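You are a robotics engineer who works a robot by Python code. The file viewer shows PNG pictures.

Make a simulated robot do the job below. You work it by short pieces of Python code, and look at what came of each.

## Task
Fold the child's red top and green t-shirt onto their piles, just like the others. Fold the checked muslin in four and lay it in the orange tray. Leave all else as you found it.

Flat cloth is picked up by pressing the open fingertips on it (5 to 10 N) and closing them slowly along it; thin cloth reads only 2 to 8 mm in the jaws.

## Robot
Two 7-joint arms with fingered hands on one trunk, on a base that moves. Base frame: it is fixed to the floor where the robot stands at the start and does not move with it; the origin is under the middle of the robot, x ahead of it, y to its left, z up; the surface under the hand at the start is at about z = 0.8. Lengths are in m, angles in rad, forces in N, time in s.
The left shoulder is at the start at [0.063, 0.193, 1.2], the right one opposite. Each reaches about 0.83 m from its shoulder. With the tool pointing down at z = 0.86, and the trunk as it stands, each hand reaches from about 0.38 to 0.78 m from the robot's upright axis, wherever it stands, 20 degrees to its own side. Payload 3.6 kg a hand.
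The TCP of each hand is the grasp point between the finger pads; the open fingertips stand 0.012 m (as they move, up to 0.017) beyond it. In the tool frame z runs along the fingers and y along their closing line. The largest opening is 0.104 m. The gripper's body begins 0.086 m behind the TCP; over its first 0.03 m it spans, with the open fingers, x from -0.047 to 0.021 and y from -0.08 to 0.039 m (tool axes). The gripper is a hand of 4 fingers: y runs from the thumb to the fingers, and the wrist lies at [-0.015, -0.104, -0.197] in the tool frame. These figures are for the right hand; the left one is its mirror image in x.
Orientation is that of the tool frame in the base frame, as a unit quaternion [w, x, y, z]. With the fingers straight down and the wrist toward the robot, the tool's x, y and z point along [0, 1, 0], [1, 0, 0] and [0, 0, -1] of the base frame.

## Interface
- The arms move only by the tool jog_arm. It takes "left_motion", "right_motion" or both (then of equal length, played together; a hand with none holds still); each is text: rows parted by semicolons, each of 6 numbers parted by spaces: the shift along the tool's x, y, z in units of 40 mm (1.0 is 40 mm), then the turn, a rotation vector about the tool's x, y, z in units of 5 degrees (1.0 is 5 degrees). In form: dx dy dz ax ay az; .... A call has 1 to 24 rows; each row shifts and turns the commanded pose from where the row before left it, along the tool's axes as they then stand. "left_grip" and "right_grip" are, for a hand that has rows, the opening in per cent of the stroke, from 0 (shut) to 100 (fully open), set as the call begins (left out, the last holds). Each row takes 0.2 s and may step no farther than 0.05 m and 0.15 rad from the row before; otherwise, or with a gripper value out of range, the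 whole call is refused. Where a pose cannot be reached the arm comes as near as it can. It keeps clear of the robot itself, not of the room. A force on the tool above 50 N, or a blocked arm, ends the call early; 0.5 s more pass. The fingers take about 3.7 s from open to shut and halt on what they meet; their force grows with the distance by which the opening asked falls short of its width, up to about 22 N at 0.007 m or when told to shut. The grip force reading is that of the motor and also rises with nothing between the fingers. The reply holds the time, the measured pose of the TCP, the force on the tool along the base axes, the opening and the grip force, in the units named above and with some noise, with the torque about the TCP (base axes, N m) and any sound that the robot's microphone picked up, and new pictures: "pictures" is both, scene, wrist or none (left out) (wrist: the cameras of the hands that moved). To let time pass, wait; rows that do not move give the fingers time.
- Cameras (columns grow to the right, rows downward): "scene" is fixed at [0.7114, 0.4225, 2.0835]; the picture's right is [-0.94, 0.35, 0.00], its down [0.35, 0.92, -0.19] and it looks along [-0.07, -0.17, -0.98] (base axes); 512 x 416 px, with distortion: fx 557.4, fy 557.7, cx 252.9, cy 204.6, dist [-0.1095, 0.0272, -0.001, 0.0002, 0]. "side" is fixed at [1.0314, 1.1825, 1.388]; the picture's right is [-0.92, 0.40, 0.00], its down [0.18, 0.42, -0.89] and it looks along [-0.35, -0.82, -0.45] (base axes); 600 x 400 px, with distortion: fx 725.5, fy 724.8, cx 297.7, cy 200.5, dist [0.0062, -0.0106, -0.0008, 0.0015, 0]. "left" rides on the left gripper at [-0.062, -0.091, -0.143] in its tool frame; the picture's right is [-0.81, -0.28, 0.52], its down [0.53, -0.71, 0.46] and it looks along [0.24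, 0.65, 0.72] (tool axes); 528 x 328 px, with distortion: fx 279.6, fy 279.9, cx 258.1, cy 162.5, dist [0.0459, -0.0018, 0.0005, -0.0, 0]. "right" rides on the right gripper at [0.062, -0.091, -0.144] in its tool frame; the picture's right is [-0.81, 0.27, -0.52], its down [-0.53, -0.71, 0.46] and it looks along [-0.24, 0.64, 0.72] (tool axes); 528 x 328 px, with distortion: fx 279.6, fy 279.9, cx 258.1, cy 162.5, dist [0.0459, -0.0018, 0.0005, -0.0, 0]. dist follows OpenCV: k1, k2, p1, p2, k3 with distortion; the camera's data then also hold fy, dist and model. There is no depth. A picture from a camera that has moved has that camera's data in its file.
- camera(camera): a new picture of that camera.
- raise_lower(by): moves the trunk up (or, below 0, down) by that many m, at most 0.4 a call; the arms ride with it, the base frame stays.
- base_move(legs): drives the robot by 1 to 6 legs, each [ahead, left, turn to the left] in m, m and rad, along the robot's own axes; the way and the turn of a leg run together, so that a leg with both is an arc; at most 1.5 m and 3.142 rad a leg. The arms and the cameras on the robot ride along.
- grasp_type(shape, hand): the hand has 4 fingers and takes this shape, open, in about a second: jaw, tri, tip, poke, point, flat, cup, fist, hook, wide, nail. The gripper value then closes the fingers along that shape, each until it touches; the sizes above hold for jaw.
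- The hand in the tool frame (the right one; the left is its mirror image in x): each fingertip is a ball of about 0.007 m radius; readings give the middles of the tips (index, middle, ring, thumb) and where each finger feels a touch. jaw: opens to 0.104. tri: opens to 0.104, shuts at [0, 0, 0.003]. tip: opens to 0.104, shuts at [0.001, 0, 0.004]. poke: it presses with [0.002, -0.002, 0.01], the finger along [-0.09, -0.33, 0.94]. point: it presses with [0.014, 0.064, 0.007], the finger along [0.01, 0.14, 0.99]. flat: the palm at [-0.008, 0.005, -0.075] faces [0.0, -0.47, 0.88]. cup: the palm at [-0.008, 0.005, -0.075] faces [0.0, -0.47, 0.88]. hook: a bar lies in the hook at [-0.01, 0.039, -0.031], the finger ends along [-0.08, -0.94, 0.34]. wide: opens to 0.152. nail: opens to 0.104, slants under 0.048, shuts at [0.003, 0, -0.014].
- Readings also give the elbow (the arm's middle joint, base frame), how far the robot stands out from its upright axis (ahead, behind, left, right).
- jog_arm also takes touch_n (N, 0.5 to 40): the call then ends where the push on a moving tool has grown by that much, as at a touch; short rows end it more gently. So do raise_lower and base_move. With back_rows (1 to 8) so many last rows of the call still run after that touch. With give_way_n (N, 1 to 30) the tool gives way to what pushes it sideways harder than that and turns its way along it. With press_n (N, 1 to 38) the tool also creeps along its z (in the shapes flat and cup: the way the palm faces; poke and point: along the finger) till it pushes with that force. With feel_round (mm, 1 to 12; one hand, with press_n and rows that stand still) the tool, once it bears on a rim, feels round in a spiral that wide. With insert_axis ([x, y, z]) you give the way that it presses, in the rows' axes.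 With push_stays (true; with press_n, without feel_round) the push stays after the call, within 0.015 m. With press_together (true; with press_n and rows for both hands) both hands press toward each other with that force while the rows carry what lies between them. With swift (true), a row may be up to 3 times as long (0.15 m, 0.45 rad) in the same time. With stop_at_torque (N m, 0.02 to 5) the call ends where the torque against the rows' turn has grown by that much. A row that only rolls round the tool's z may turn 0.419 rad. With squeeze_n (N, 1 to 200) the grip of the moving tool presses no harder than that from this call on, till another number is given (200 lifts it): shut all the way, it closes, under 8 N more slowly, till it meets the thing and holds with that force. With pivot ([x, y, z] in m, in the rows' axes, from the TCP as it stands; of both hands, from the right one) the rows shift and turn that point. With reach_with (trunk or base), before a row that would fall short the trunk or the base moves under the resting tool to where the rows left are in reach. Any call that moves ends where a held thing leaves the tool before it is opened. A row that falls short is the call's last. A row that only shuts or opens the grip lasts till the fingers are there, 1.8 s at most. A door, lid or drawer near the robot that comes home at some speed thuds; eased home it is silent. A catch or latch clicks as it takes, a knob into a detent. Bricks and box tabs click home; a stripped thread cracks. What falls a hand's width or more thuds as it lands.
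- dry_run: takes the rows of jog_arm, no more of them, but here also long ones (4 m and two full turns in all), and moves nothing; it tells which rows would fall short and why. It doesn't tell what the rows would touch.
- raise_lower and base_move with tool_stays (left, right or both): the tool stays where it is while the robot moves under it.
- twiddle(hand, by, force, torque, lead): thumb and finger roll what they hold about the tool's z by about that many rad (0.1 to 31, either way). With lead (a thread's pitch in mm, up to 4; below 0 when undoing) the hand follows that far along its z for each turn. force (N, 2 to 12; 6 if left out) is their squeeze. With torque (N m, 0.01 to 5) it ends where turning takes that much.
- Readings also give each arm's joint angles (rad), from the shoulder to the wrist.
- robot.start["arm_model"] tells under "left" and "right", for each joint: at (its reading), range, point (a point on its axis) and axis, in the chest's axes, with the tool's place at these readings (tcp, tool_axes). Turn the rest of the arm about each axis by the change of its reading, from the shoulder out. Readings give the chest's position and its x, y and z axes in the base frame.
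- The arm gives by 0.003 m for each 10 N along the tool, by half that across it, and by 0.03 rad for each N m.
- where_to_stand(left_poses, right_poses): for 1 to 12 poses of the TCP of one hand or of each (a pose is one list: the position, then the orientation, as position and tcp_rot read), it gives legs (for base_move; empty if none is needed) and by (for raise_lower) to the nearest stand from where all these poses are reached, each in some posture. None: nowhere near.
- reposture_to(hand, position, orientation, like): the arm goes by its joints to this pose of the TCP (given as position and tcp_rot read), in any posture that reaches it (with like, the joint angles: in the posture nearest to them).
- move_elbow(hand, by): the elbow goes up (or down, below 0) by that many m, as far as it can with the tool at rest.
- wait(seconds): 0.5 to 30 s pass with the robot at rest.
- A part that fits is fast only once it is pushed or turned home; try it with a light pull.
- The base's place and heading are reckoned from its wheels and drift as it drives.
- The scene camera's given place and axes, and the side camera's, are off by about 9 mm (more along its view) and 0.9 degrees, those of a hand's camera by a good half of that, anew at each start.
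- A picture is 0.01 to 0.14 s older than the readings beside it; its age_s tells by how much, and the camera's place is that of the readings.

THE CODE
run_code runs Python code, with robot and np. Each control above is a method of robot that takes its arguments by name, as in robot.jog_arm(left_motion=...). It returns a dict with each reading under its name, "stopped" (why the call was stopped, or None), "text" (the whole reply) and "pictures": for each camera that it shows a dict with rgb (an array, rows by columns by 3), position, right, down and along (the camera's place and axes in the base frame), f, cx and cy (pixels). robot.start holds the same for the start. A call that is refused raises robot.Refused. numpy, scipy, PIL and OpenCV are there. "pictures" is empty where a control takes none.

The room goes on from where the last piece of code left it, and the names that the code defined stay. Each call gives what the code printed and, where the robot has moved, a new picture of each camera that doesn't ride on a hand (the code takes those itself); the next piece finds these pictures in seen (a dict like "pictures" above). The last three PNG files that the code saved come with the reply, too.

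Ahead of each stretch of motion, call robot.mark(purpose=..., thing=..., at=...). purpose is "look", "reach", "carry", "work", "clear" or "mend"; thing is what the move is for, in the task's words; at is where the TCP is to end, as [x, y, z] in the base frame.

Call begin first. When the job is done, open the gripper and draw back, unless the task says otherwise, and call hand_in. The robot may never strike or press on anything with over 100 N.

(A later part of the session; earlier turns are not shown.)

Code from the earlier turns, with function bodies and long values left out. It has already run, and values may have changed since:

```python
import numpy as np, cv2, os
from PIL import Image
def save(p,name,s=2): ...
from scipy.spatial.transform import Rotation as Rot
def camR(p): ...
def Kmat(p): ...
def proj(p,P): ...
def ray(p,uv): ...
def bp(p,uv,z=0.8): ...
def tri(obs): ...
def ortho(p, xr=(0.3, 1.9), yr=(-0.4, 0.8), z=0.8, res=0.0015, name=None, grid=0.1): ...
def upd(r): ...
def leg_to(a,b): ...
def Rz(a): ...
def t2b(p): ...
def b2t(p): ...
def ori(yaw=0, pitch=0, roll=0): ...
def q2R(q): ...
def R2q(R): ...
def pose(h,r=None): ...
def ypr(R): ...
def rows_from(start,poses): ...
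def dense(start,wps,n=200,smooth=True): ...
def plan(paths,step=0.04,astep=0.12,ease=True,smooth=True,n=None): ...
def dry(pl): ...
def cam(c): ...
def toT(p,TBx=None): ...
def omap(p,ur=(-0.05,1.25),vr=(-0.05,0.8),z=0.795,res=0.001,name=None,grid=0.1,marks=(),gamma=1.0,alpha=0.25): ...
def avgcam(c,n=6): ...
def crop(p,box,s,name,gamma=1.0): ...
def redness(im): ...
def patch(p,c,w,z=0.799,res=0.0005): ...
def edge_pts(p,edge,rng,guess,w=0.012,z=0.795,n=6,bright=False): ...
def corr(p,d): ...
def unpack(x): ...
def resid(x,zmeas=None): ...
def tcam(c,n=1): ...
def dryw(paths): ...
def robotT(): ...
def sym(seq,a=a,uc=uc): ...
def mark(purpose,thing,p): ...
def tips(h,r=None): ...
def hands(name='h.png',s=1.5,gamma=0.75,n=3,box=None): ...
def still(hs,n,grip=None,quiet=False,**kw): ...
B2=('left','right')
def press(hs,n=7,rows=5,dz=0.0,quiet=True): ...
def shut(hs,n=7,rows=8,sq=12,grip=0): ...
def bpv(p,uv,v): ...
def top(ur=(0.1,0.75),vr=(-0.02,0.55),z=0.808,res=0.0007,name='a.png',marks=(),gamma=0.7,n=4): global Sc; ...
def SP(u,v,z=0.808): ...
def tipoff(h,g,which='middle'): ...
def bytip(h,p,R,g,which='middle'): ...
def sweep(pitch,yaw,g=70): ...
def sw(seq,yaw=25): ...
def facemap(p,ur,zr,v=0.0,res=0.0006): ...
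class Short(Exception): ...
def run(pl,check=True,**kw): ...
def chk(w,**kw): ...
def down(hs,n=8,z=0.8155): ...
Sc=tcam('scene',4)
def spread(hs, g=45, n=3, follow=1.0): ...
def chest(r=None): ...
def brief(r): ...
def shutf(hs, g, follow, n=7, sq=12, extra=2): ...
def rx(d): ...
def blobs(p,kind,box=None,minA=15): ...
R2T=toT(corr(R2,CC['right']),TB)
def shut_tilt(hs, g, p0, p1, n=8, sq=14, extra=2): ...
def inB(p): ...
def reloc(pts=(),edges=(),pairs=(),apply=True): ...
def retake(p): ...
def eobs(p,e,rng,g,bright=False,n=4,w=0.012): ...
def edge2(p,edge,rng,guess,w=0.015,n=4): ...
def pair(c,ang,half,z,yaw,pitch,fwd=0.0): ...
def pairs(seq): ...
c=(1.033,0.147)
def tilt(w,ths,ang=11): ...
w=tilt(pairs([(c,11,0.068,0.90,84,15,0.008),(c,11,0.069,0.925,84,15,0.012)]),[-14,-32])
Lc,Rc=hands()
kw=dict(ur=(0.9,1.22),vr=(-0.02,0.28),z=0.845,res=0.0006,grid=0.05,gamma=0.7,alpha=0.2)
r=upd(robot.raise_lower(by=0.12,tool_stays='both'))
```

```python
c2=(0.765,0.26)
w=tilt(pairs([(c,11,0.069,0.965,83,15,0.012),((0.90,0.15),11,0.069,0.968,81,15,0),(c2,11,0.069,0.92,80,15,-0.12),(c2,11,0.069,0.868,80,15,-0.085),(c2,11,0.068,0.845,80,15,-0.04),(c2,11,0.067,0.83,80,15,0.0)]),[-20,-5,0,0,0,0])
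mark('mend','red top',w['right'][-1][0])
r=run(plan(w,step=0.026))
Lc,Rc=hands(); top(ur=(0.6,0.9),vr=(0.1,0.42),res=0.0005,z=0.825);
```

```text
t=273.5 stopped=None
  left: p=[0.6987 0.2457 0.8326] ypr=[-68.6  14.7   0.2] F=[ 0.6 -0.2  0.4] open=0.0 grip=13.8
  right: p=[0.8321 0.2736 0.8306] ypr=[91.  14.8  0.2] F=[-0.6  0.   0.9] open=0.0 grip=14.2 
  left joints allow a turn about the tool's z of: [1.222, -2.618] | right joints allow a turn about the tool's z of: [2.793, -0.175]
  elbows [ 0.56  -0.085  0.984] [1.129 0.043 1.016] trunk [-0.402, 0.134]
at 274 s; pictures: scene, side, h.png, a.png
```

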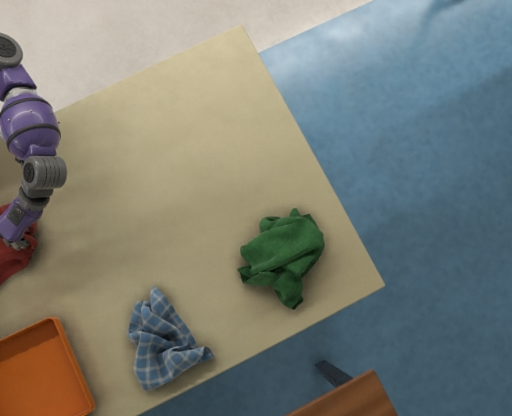

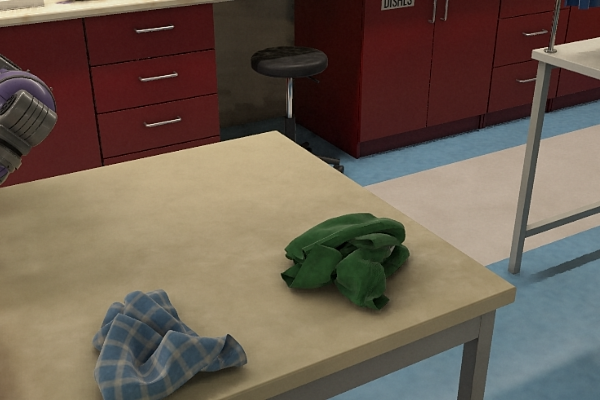

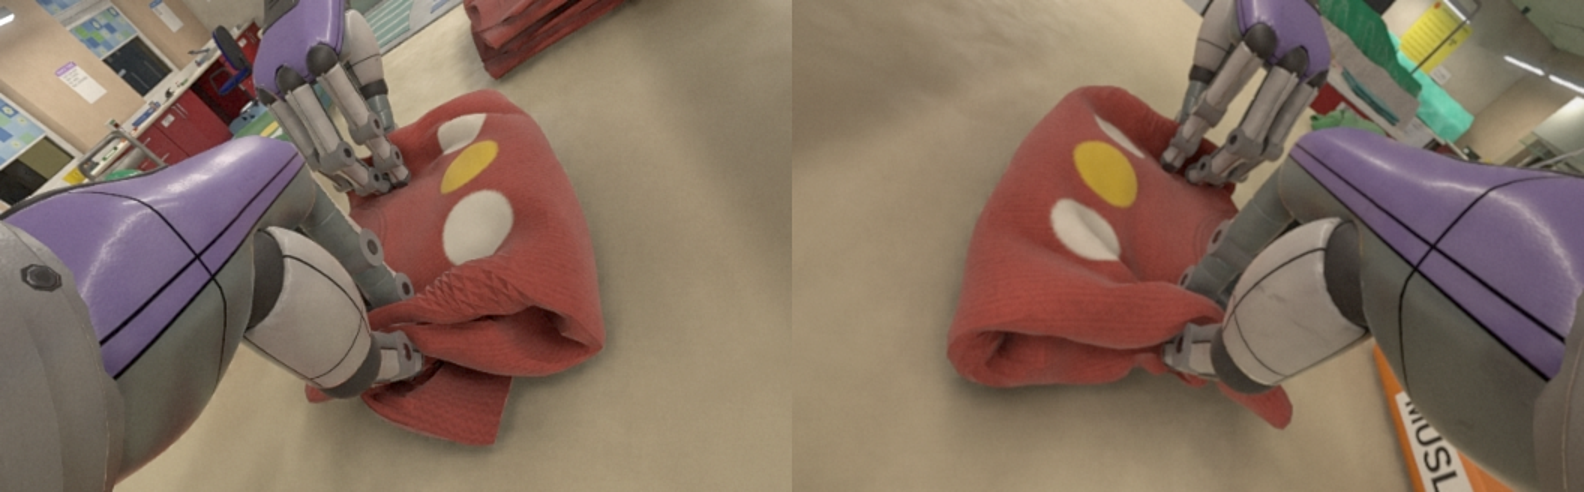

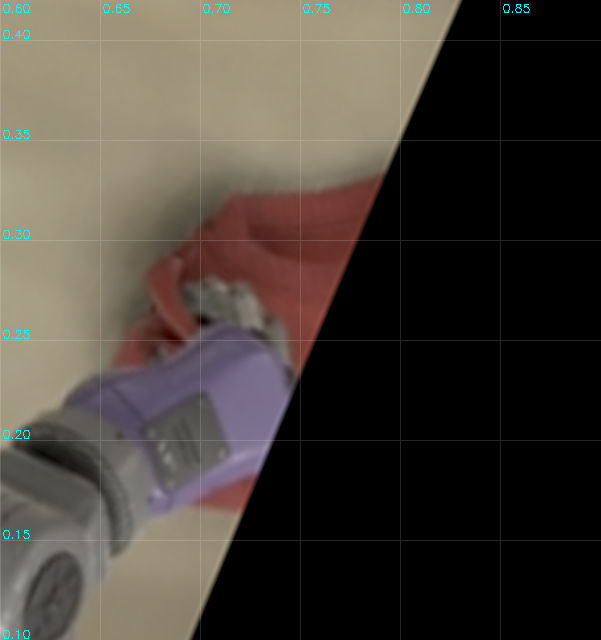

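```python
import inspect
print(pose('left'), pose('right'))
Lc,Rc=hands('h.png')
```

```text
(array([0.6987, 0.2457, 0.8326]), Rotation.from_matrix(array([[-0.365 ,  0.9006,  0.2359],
                            [ 0.931 ,  0.3522,  0.0958],
                            [ 0.0032,  0.2546, -0.9671]]))) (array([0.8321, 0.2736, 0.8306]), Rotation.from_matrix(array([[ 0.018 , -0.9669, -0.2547],
                            [-0.9998, -0.0164, -0.0083],
                            [ 0.0039,  0.2548, -0.967 ]])))
at 277 s; pictures: h.png
```

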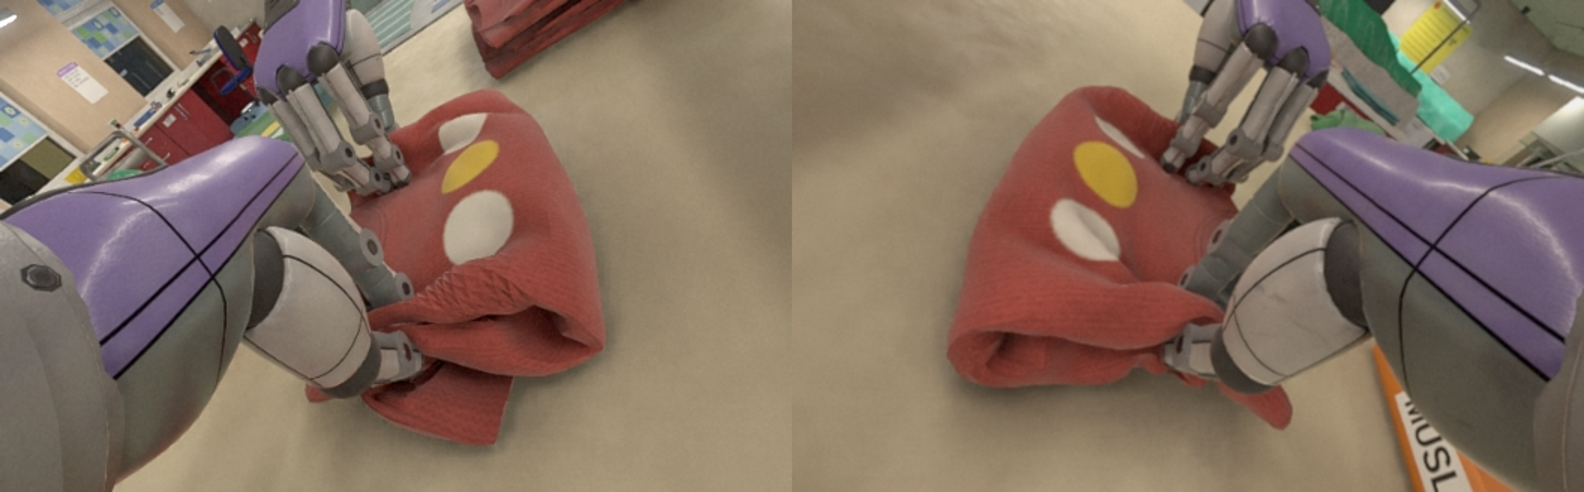

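```python
top(ur=(0.45,0.95),vr=(0.05,0.55),z=0.82,res=0.0007,name='a.png')
print(tips('left'),tips('right'))
Image.fromarray(R2T['rgb']).resize((1056,656)).save('b.png')
```

```text
[[0.7052 0.2389 0.8294]
 [0.6995 0.2579 0.8296]
 [0.6894 0.2726 0.8322]
 [0.6858 0.241  0.8251]] [[0.8262 0.2682 0.8265]
 [0.8267 0.285  0.827 ]
 [0.8311 0.301  0.8302]
 [0.8419 0.2745 0.8255]]
at 279 s; pictures: a.png, b.png
```

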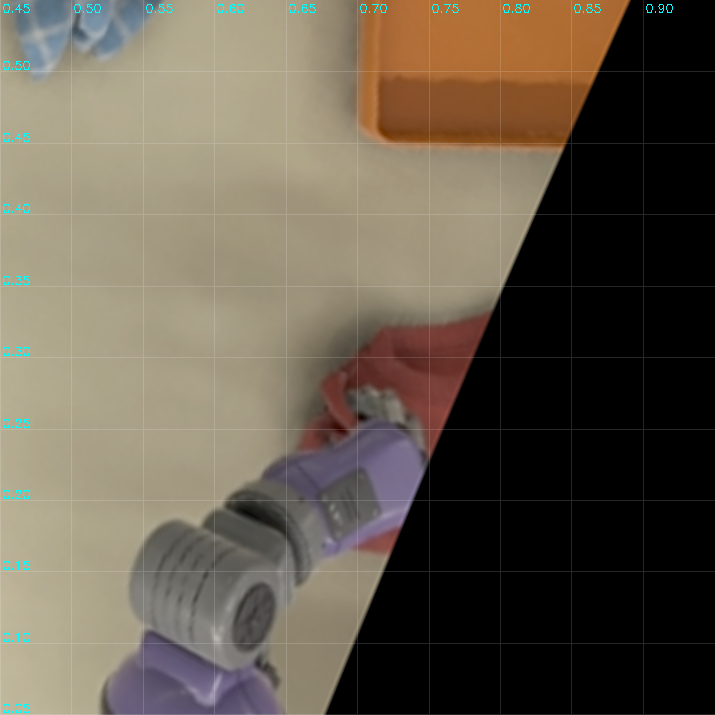

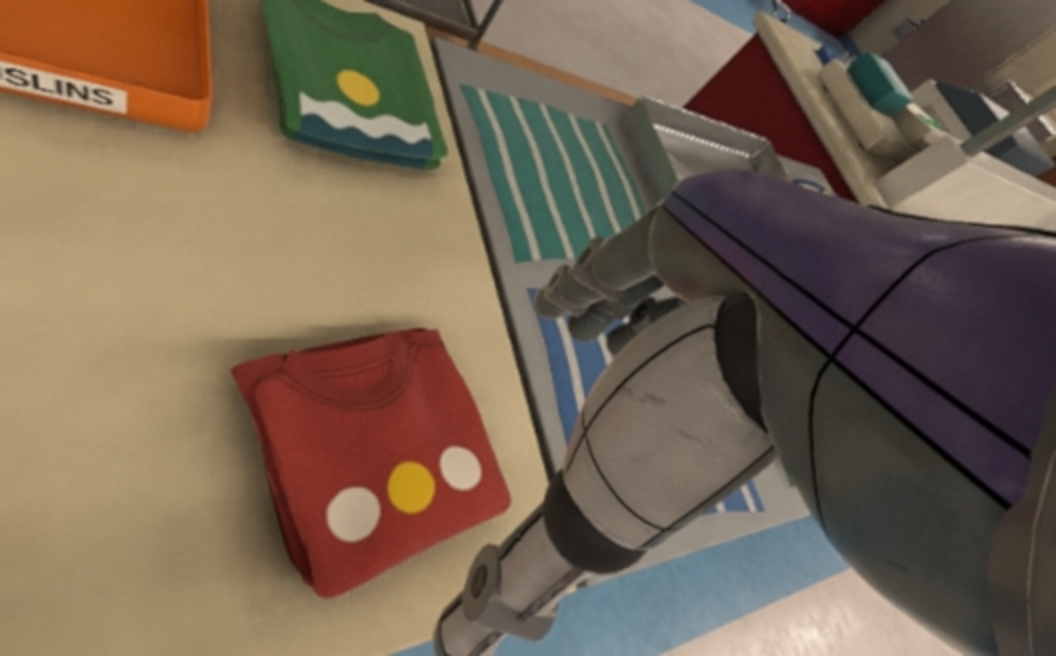

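```python
mark('clear','red top',(0.68,0.22,0.92))
pl={}
for h in B2:
    p,R=pose(h); y=R.apply([0,1,0]); y[2]=0; y/=np.linalg.norm(y)
    pl[h]=[(p-y*0.012*i/6+np.array([0,0,0.004*i/6]),R) for i in range(1,7)]
run(pl,grip={'left':30,'right':30})
L,R_=pose('left'),pose('right')
w={'left':[(L[0]+[-0.005,0,0.05],L[1]),((0.685,0.17,0.93),ori(-40,10))],
   'right':[(R_[0]+[0.005,0,0.05],R_[1]),((0.87,0.205,0.93),ori(58,10))]}
print(chk(w))
run(plan(w,step=0.03),grip={'left':45,'right':45})
Lc,Rc=hands('h.png')
top(ur=(0.45,0.95),vr=(0.05,0.55),z=0.82,res=0.0007,name='a.png')
```

```text
t=280.5 stopped=None
  left: p=[0.6865 0.2414 0.8373] ypr=[-68.6  14.7   0.4] F=[-0.7 -0.2  0. ] open=0.03 grip=0.1
  right: p=[0.8445 0.2738 0.8347] ypr=[90.9 14.8  0.2] F=[ 0.1  0.8 -0.1] open=0.0329 grip=0.0 
  left joints allow a turn about the tool's z of: [1.745, -2.618] | right joints allow a turn about the tool's z of: [2.967, -0.349]
  elbows [ 0.554 -0.09   0.986] [1.141 0.041 1.014] trunk [-0.402, 0.134]
every row is in reach
t=282.6 stopped=None
  left: p=[0.6845 0.1707 0.9298] ypr=[-40.3   9.7  -0.2] F=[ 0.1  0.1 -0.2] open=0.0443 grip=0.0
  right: p=[0.8696 0.2052 0.9302] ypr=[57.9 10.2 -0. ] F=[0.  0.5 0. ] open=0.0467 grip=0.1 
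  left joints allow a turn about the tool's z of: [2.967, -1.571] | right joints allow a turn about the tool's z of: [1.396, -2.967]
  elbows [ 0.48  -0.183  1.032] [1.242 0.024 1.017] trunk [-0.402, 0.134]
at 283 s; pictures: scene, side, h.png, a.png
```

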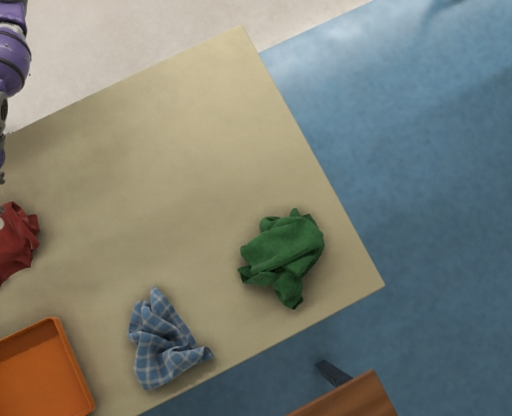

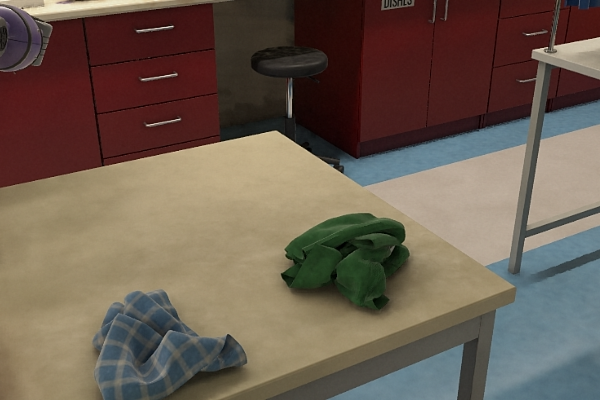

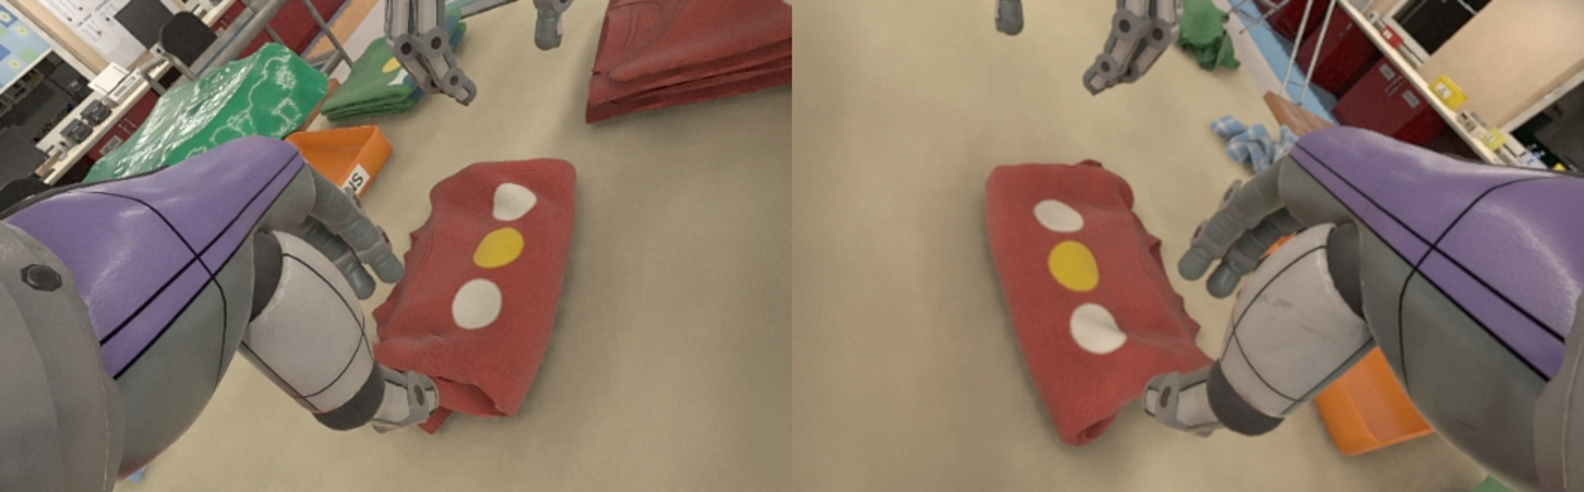

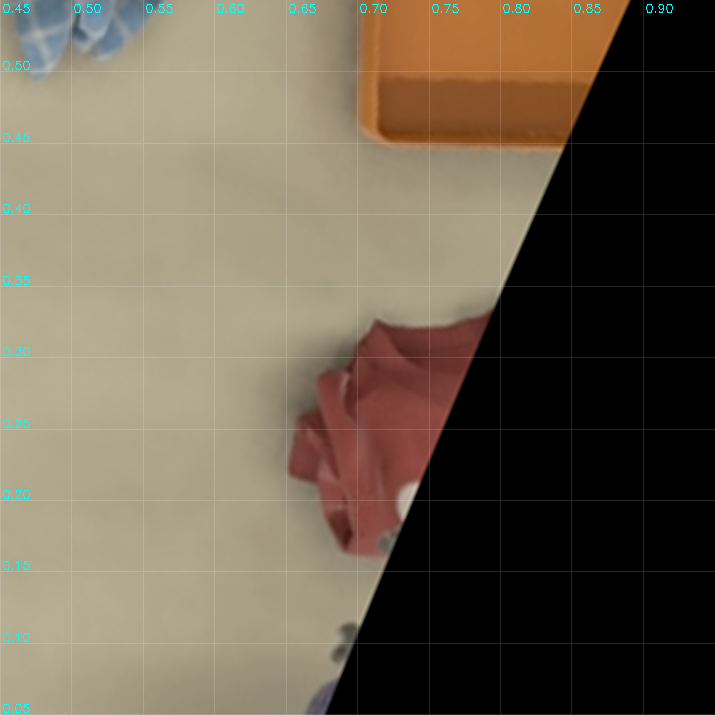

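```python
crop(Lc,(220,80,420,310),4.5,'a.png',0.7); crop(Rc,(100,80,300,310),4.5,'b.png',0.7)
print(tips('left'),tips('right'))
yl=blobs(Lc,'yellow'); yr=blobs(Rc,'yellow'); print(yl,yr)
a=omap(Lc,ur=(0.6,0.95),vr=(0.1,0.4),z=0.83,res=0.0005,grid=0.05,gamma=0.7,alpha=0.15)
b=omap(Rc,ur=(0.6,0.95),vr=(0.1,0.4),z=0.83,res=0.0005,grid=0.05,gamma=0.7,alpha=0.15)
Image.fromarray(np.concatenate([a,b],1)).save('c.png')
```

```text
[[0.7081 0.1897 0.9309]
 [0.697  0.2014 0.9307]
 [0.6842 0.2124 0.935 ]
 [0.6651 0.1473 0.9216]] [[0.8392 0.2168 0.9316]
 [0.8494 0.2314 0.9321]
 [0.8585 0.245  0.9341]
 [0.8955 0.1892 0.922 ]]
[(array([260.4,  43. ]), 23), (array([208.9,  76.2]), 15), (array([332.2, 165. ]), 623)] [(array([437.8,  61.7]), 267), (array([468.8,  93.8]), 60), (array([510.7, 111.1]), 18), (array([187.6, 177.1]), 808)]
at 283 s; pictures: a.png, b.png, c.png
```

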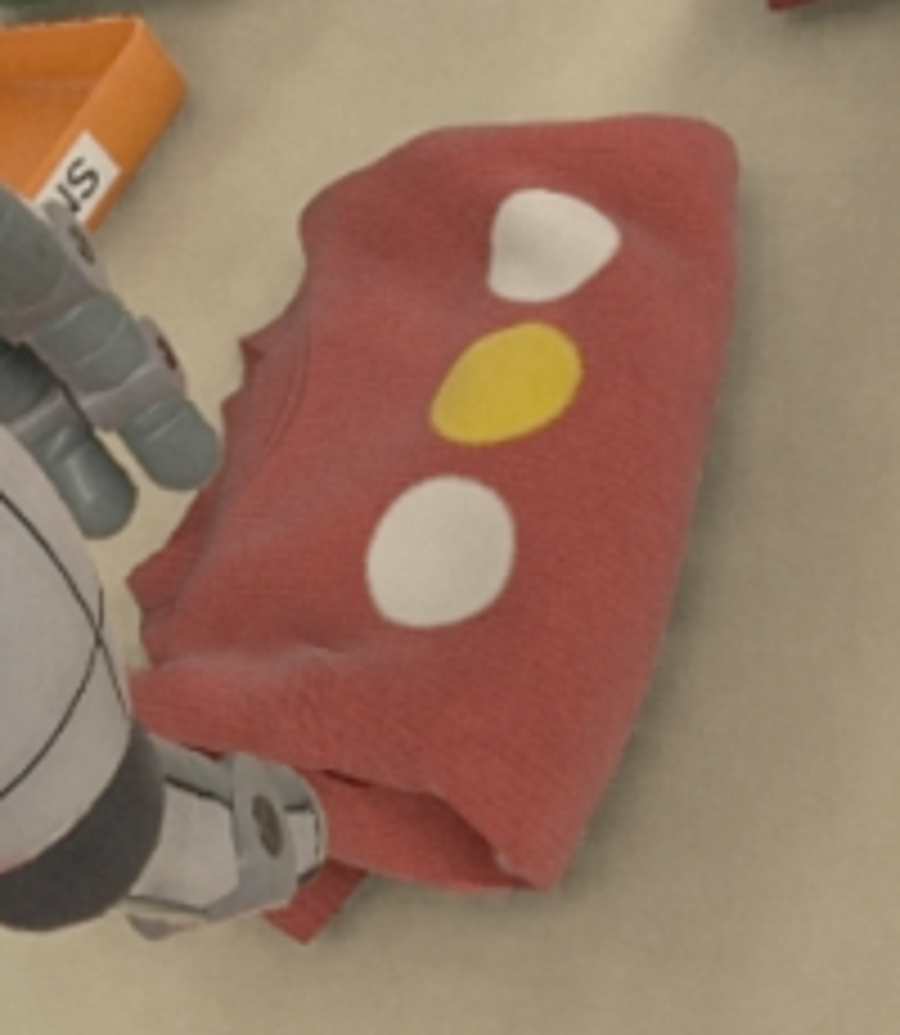

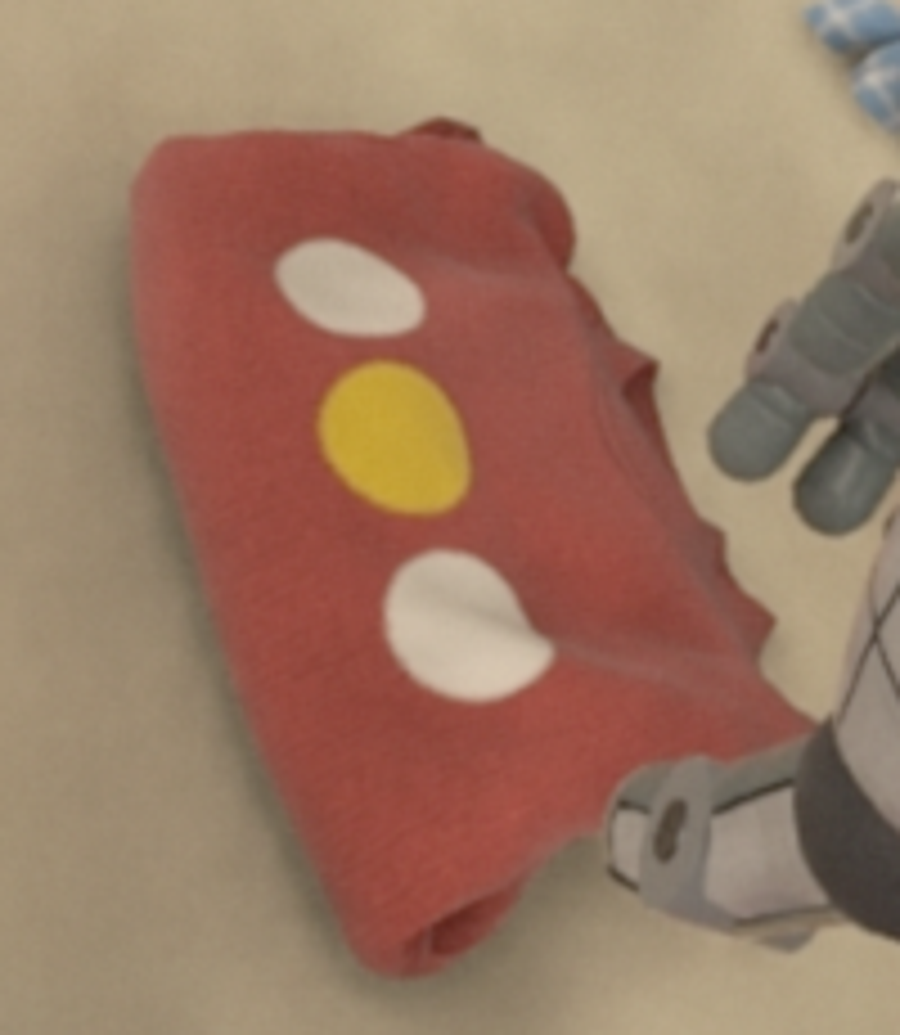

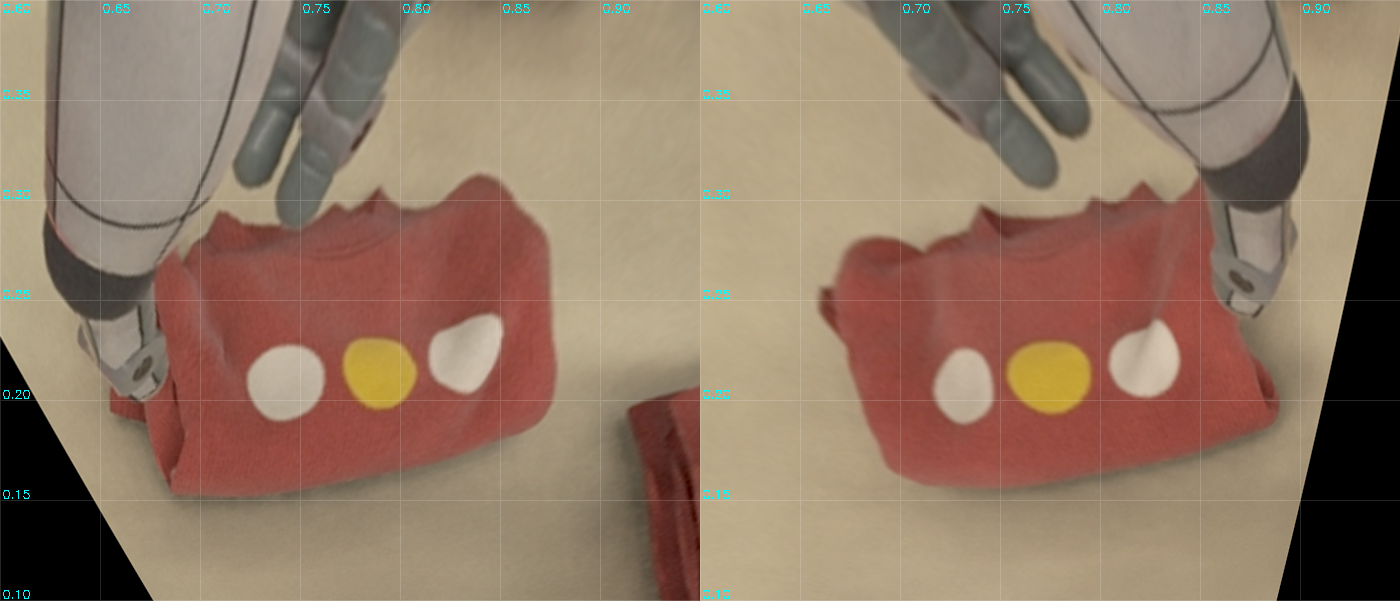

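```python
L=lambda x,y:(Lc,np.array([220+x/4.5,80+y/4.5])); Rr=lambda x,y:(Rc,np.array([100+x/4.5,80+y/4.5]))
print('yellow',tri([(Lc,yl[-1][0]),(Rc,yr[-1][0])]))
print('whiteL',tri([L(440,552),Rr(350,290)])); print('whiteR',tri([L(548,245),Rr(462,627)]))
print('left ear',tri([L(545,880),Rr(140,175)]), tri([L(545,880),(Sc,proj(Sc,[0.692,0.165,0.82])[0])]))
print('right ear',tri([L(730,150),Rr(385,965)]))
for z in (0.805,0.815,0.825,0.835):
    print(z,bp(*L(545,880),z),bp(*L(660,640),z),bp(*L(738,250),z),bp(*Rr(385,965),z),bp(*Rr(230,680),z),bp(*Rr(135,260),z))
print('far pts',tri([L(130,578),Rr(655,365)]),tri([L(243,343),Rr(773,620)]))
print(Lc['position'],Rc['position'])
```

```text
yellow (array([0.783 , 0.2057, 0.8407]), [np.float64(2.6492676035766538e-06), np.float64(2.6492676035458574e-06)])
whiteL (array([0.7395, 0.2029, 0.8371]), [np.float64(0.00024338282578812754), np.float64(0.0002433828257881123)])
whiteR (array([0.8265, 0.2159, 0.8369]), [np.float64(0.000425207769613378), np.float64(0.00042520776961342777)])
left ear (array([0.6893, 0.1655, 0.8104]), [np.float64(0.0008837702390248076), np.float64(0.0008837702390248171)]) (array([0.6911, 0.1629, 0.8151]), [np.float64(0.002382287412596547), np.float64(0.002382287412596695)])
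right ear (array([0.883 , 0.2006, 0.8101]), [np.float64(0.000957055528028873), np.float64(0.0009570555280287764)])
0.805 [0.6901 0.1671 0.805 ] [0.7466 0.1652 0.805 ] [0.8536 0.1879 0.805 ] [0.8818 0.204  0.805 ] [0.8223 0.1791 0.805 ] [0.7124 0.1655 0.805 ]
0.815 [0.6887 0.1623 0.815 ] [0.743  0.1605 0.815 ] [0.8458 0.1822 0.815 ] [0.8838 0.1994 0.815 ] [0.8268 0.1755 0.815 ] [0.7213 0.1624 0.815 ]
0.825 [0.6873 0.1574 0.825 ] [0.7394 0.1557 0.825 ] [0.8381 0.1766 0.825 ] [0.8859 0.1947 0.825 ] [0.8312 0.1718 0.825 ] [0.7302 0.1593 0.825 ]
0.835 [0.6859 0.1526 0.835 ] [0.7358 0.1509 0.835 ] [0.8303 0.1709 0.835 ] [0.888  0.1901 0.835 ] [0.8357 0.1682 0.835 ] [0.739  0.1562 0.835 ]
far pts (array([0.7169, 0.3241, 0.8003]), [np.float64(2.7120213652472817e-05), np.float64(2.7120213652565195e-05)]) (array([0.8065, 0.3395, 0.7982]), [np.float64(0.0005786876605676813), np.float64(0.0005786876605675878)])
[0.6541 0.0422 1.0626] [0.9332 0.0884 1.054 ]
at 283 s; pictures: none, as the robot has not moved
```

```python
ang=10.4; e=np.array([np.cos(np.radians(ang)),np.sin(np.radians(ang)),0]); n_=np.array([-e[1],e[0],0]); c0=np.array([0.787,0.169,0])
g=42; tg={}
for h,s in (('left',-1),('right',1)):
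    F=c0+s*0.07*e+0.036*n_+[0,0,0.8235]
    tg[h]=bytip(h,F,ori(ang+s*25,11),g); print(h,tg[h][0],'thumb',tg[h][0]+tg[h][1].apply(tipoff(h,g,'thumb')))
w={h:[(tg[h][0]+[0,0,0.05],tg[h][1]),(tg[h][0]+[0,0,0.004],tg[h][1])] for h in B2}
print(chk(w))
mark('reach','red top',tg['left'][0])
run(plan(w,step=0.025),grip={'left':g,'right':g})
Lc,Rc=hands('h.png')
print(tips('left'),tips('right'))
```

```text
left [0.7148 0.1604 0.8218] thumb [0.7077 0.1331 0.8133]
right [0.8575 0.1866 0.8218] thumb [0.8739 0.1636 0.8133]
every row is in reach
t=284.4 stopped=None
  left: p=[0.7152 0.1599 0.826 ] ypr=[-14.6  11.   -0.3] F=[ 0.1 -0.   0.2] open=0.0432 grip=0.1
  right: p=[0.8579 0.1852 0.8258] ypr=[35.8 10.6 -0.1] F=[-0.1  0.2  0.4] open=0.0443 grip=0.1 
  left joints allow a turn about the tool's z of: [3.665, -1.745] | right joints allow a turn about the tool's z of: [1.745, -3.491]
  elbows [ 0.522 -0.22   0.962] [ 1.217 -0.02   0.95 ] trunk [-0.402, 0.134]
[[0.7285 0.1867 0.8274]
 [0.7125 0.1911 0.8282]
 [0.697  0.1944 0.8313]
 [0.7071 0.1318 0.8169]] [[0.836  0.2051 0.8274]
 [0.8491 0.2153 0.828 ]
 [0.8641 0.2253 0.8297]
 [0.8744 0.1624 0.8174]]
at 285 s; pictures: scene, side, h.png
```

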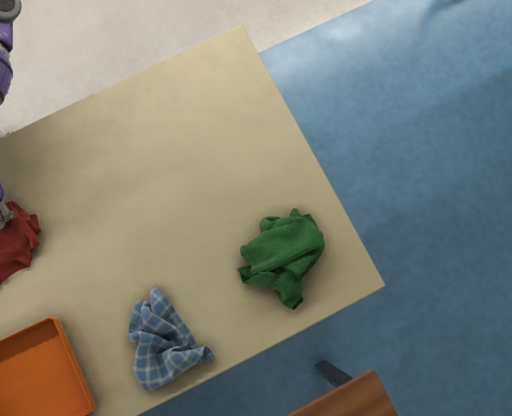

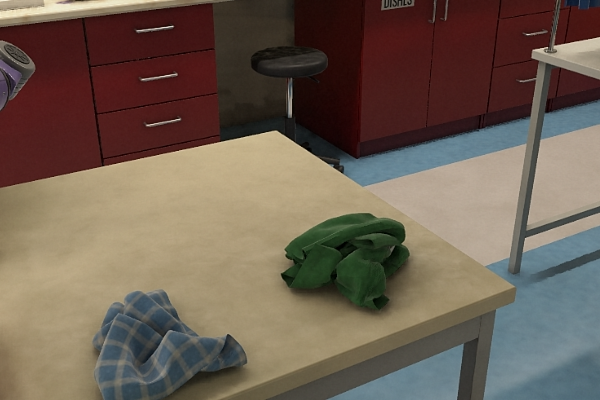

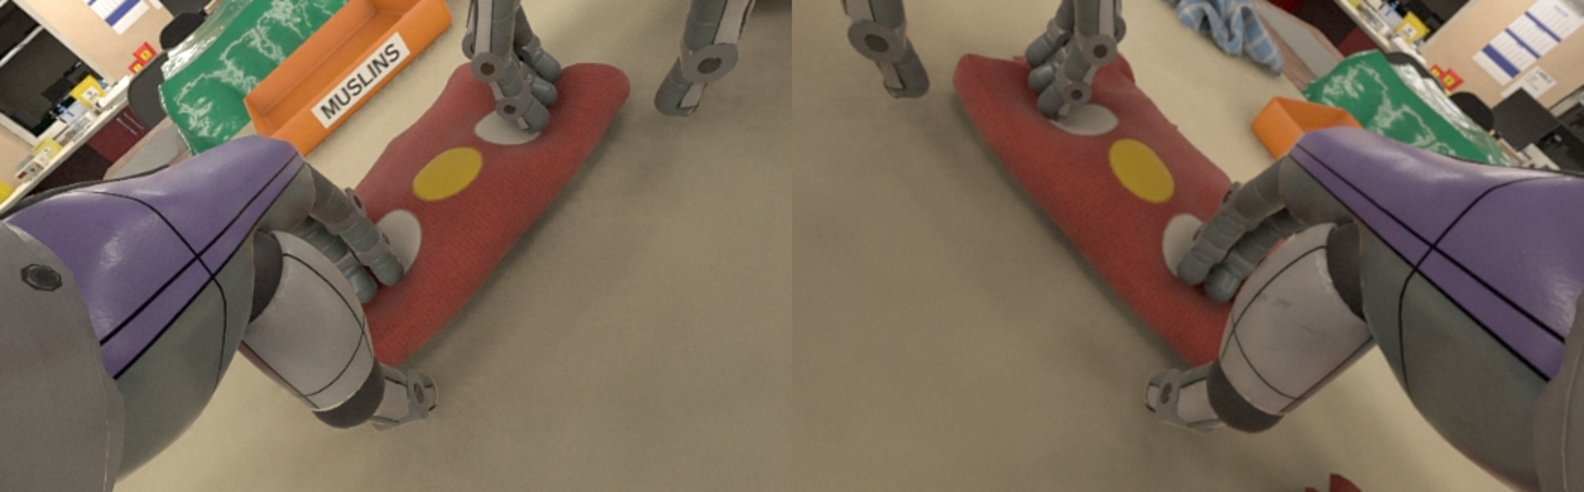

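```python
down(B2,7,0.818)
print(tips('left'),tips('right'))
shut_tilt(B2,42,11,20,n=7,sq=14)
Lc,Rc=hands('h.png')
```

```text
press left p [0.716  0.1623 0.8171] F [-0.2 -1.   5.6] centre of load (tool) [-0.001 -0.012 -0.   ] None
press right p [0.8567 0.1871 0.8184] F [0.6 0.1 8.3] centre of load (tool) [ 0.006 -0.026 -0.004] None
[[0.7293 0.1888 0.8192]
 [0.7133 0.1935 0.8193]
 [0.6978 0.1968 0.8224]
 [0.708  0.1342 0.808 ]] [[0.8351 0.2072 0.82  ]
 [0.8493 0.2176 0.8208]
 [0.8617 0.2265 0.8239]
 [0.873  0.1642 0.8099]]
left end [0.7213 0.1828 0.818 ] [-14.6  20.   -0.3]
right end [0.8445 0.2044 0.8192] [35.2 19.8 -0.3]
shut left p [0.7218 0.1831 0.8177] [-14.4  20.4   0. ] open 0.0 grip 14.2 F [1.2, -0.8, 6.0] tips [[0.7264, 0.187, 0.8151], [0.7133, 0.1912, 0.8147], [0.6945, 0.1918, 0.8165], [0.7184, 0.1728, 0.809]] None 
shut right p [0.8437 0.2052 0.8192] [35.5 20.2 -0.2] open 0.0 grip 14.0 F [-0.6, 0.4, 7.0] tips [[0.8381, 0.2044, 0.8161], [0.8488, 0.2163, 0.8172], [0.866, 0.2235, 0.8188], [0.8496, 0.1959, 0.8111]] None
at 289 s; pictures: scene, side, h.png
```

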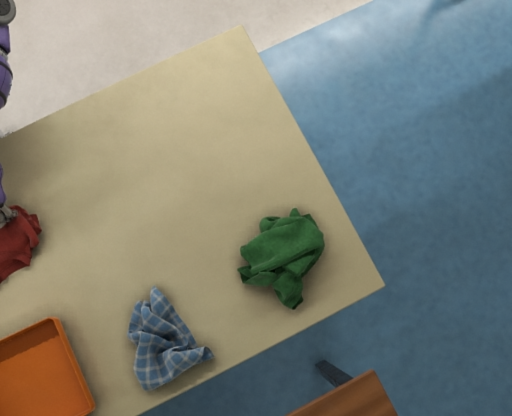

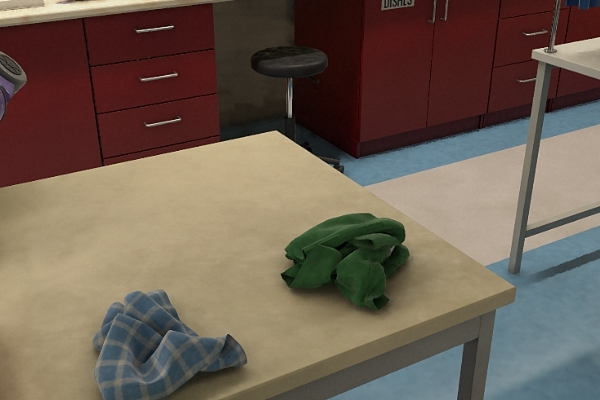

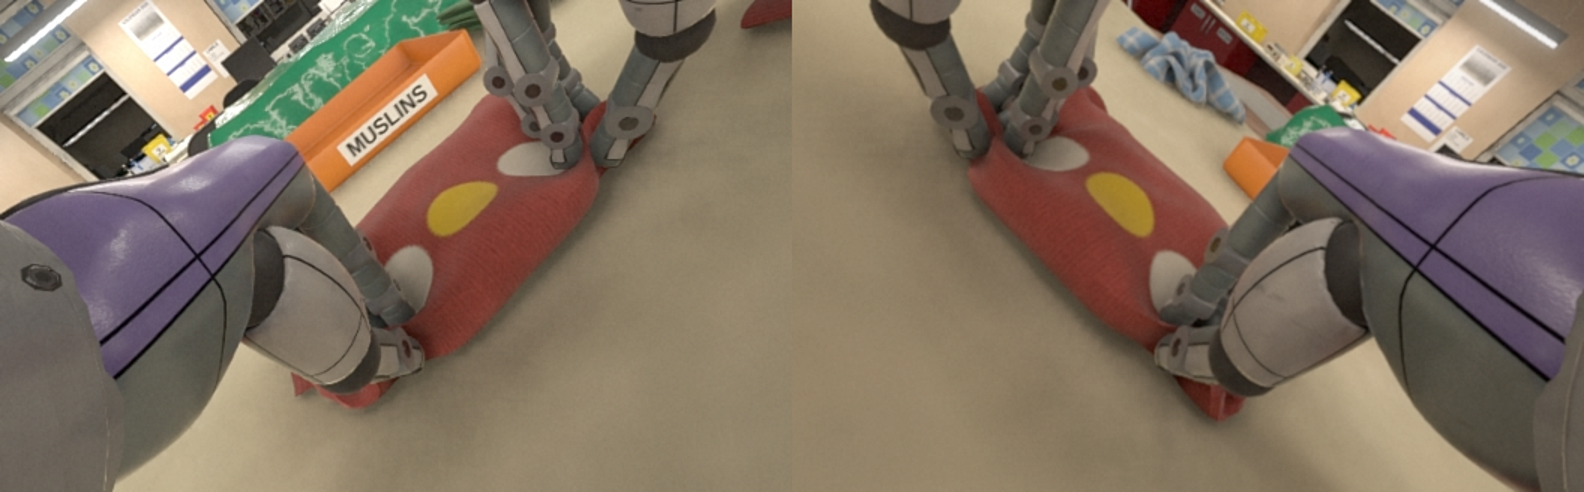

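```python
seq=[((0.785,0.18),10.4,0.0625,0.87,25,20),((0.80,0.19),10.4,0.064,0.94,25,16),((0.85,0.235),10.6,0.064,1.0,25,12)]
rest=[((1.005,0.30),11,0.064,1.015,25,12),((1.025,0.20),11,0.064,0.985,25,14),((1.04,0.125),11,0.064,0.92,25,18),((1.047,0.088),11,0.064,0.875,25,20)]
print(chk(pairs(seq+rest)))
mark('carry','red top',(0.986,0.076,0.875))
run(plan(pairs(seq),step=0.022))
Lc,Rc=hands('h.png')
```

```text
every row is in reach
t=291.9 stopped=None
  left: p=[0.7866 0.2244 0.9964] ypr=[-14.5  11.7  -0.1] F=[ 0.1 -0.1 -0.5] open=0.0 grip=14.3
  right: p=[0.9132 0.248  0.996 ] ypr=[35.4 11.7  0.1] F=[-0.1  0.4 -0.5] open=0.0 grip=14.2 
  left joints allow a turn about the tool's z of: [3.665, -0.698] | right joints allow a turn about the tool's z of: [1.047, -3.142]
  elbows [ 0.569 -0.066  0.991] [1.237 0.032 1.028] trunk [-0.402, 0.134]
at 292 s; pictures: scene, side, h.png
```

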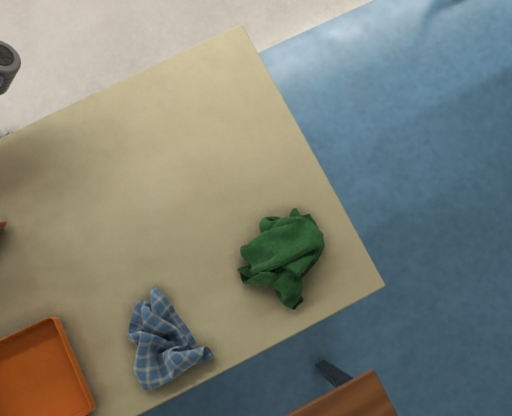

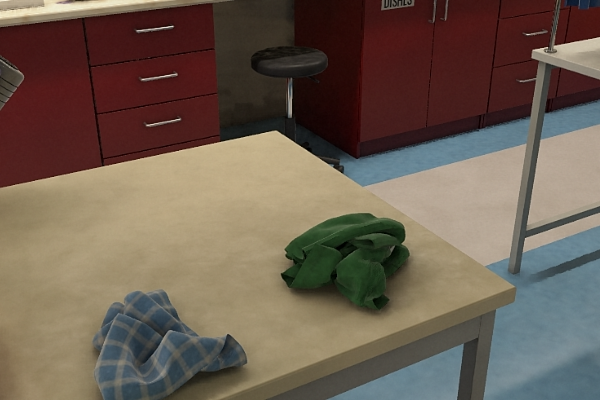

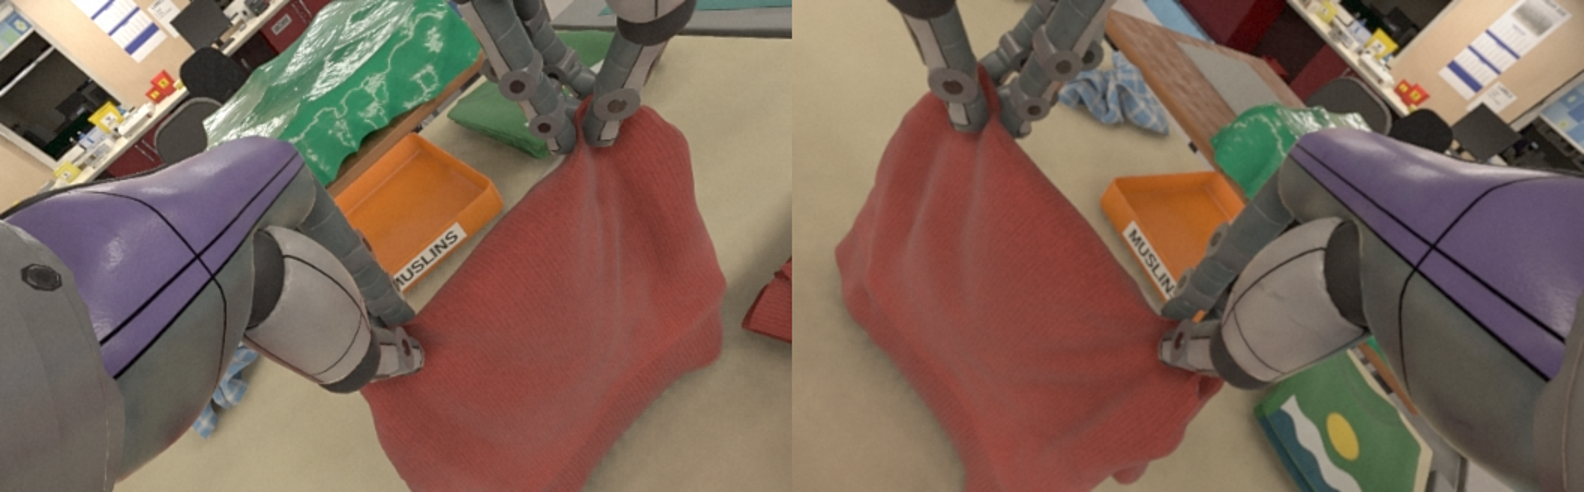

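```python
crop(Lc,(220,50,528,328),3.6,'a.png',0.8); crop(Rc,(0,50,308,328),3.6,'b.png',0.8)
Sc=tcam('scene',4); crop(Sc,(0,150,100,300),6,'c.png',0.7)
```

```text
at 293 s; pictures: a.png, b.png, c.png
```

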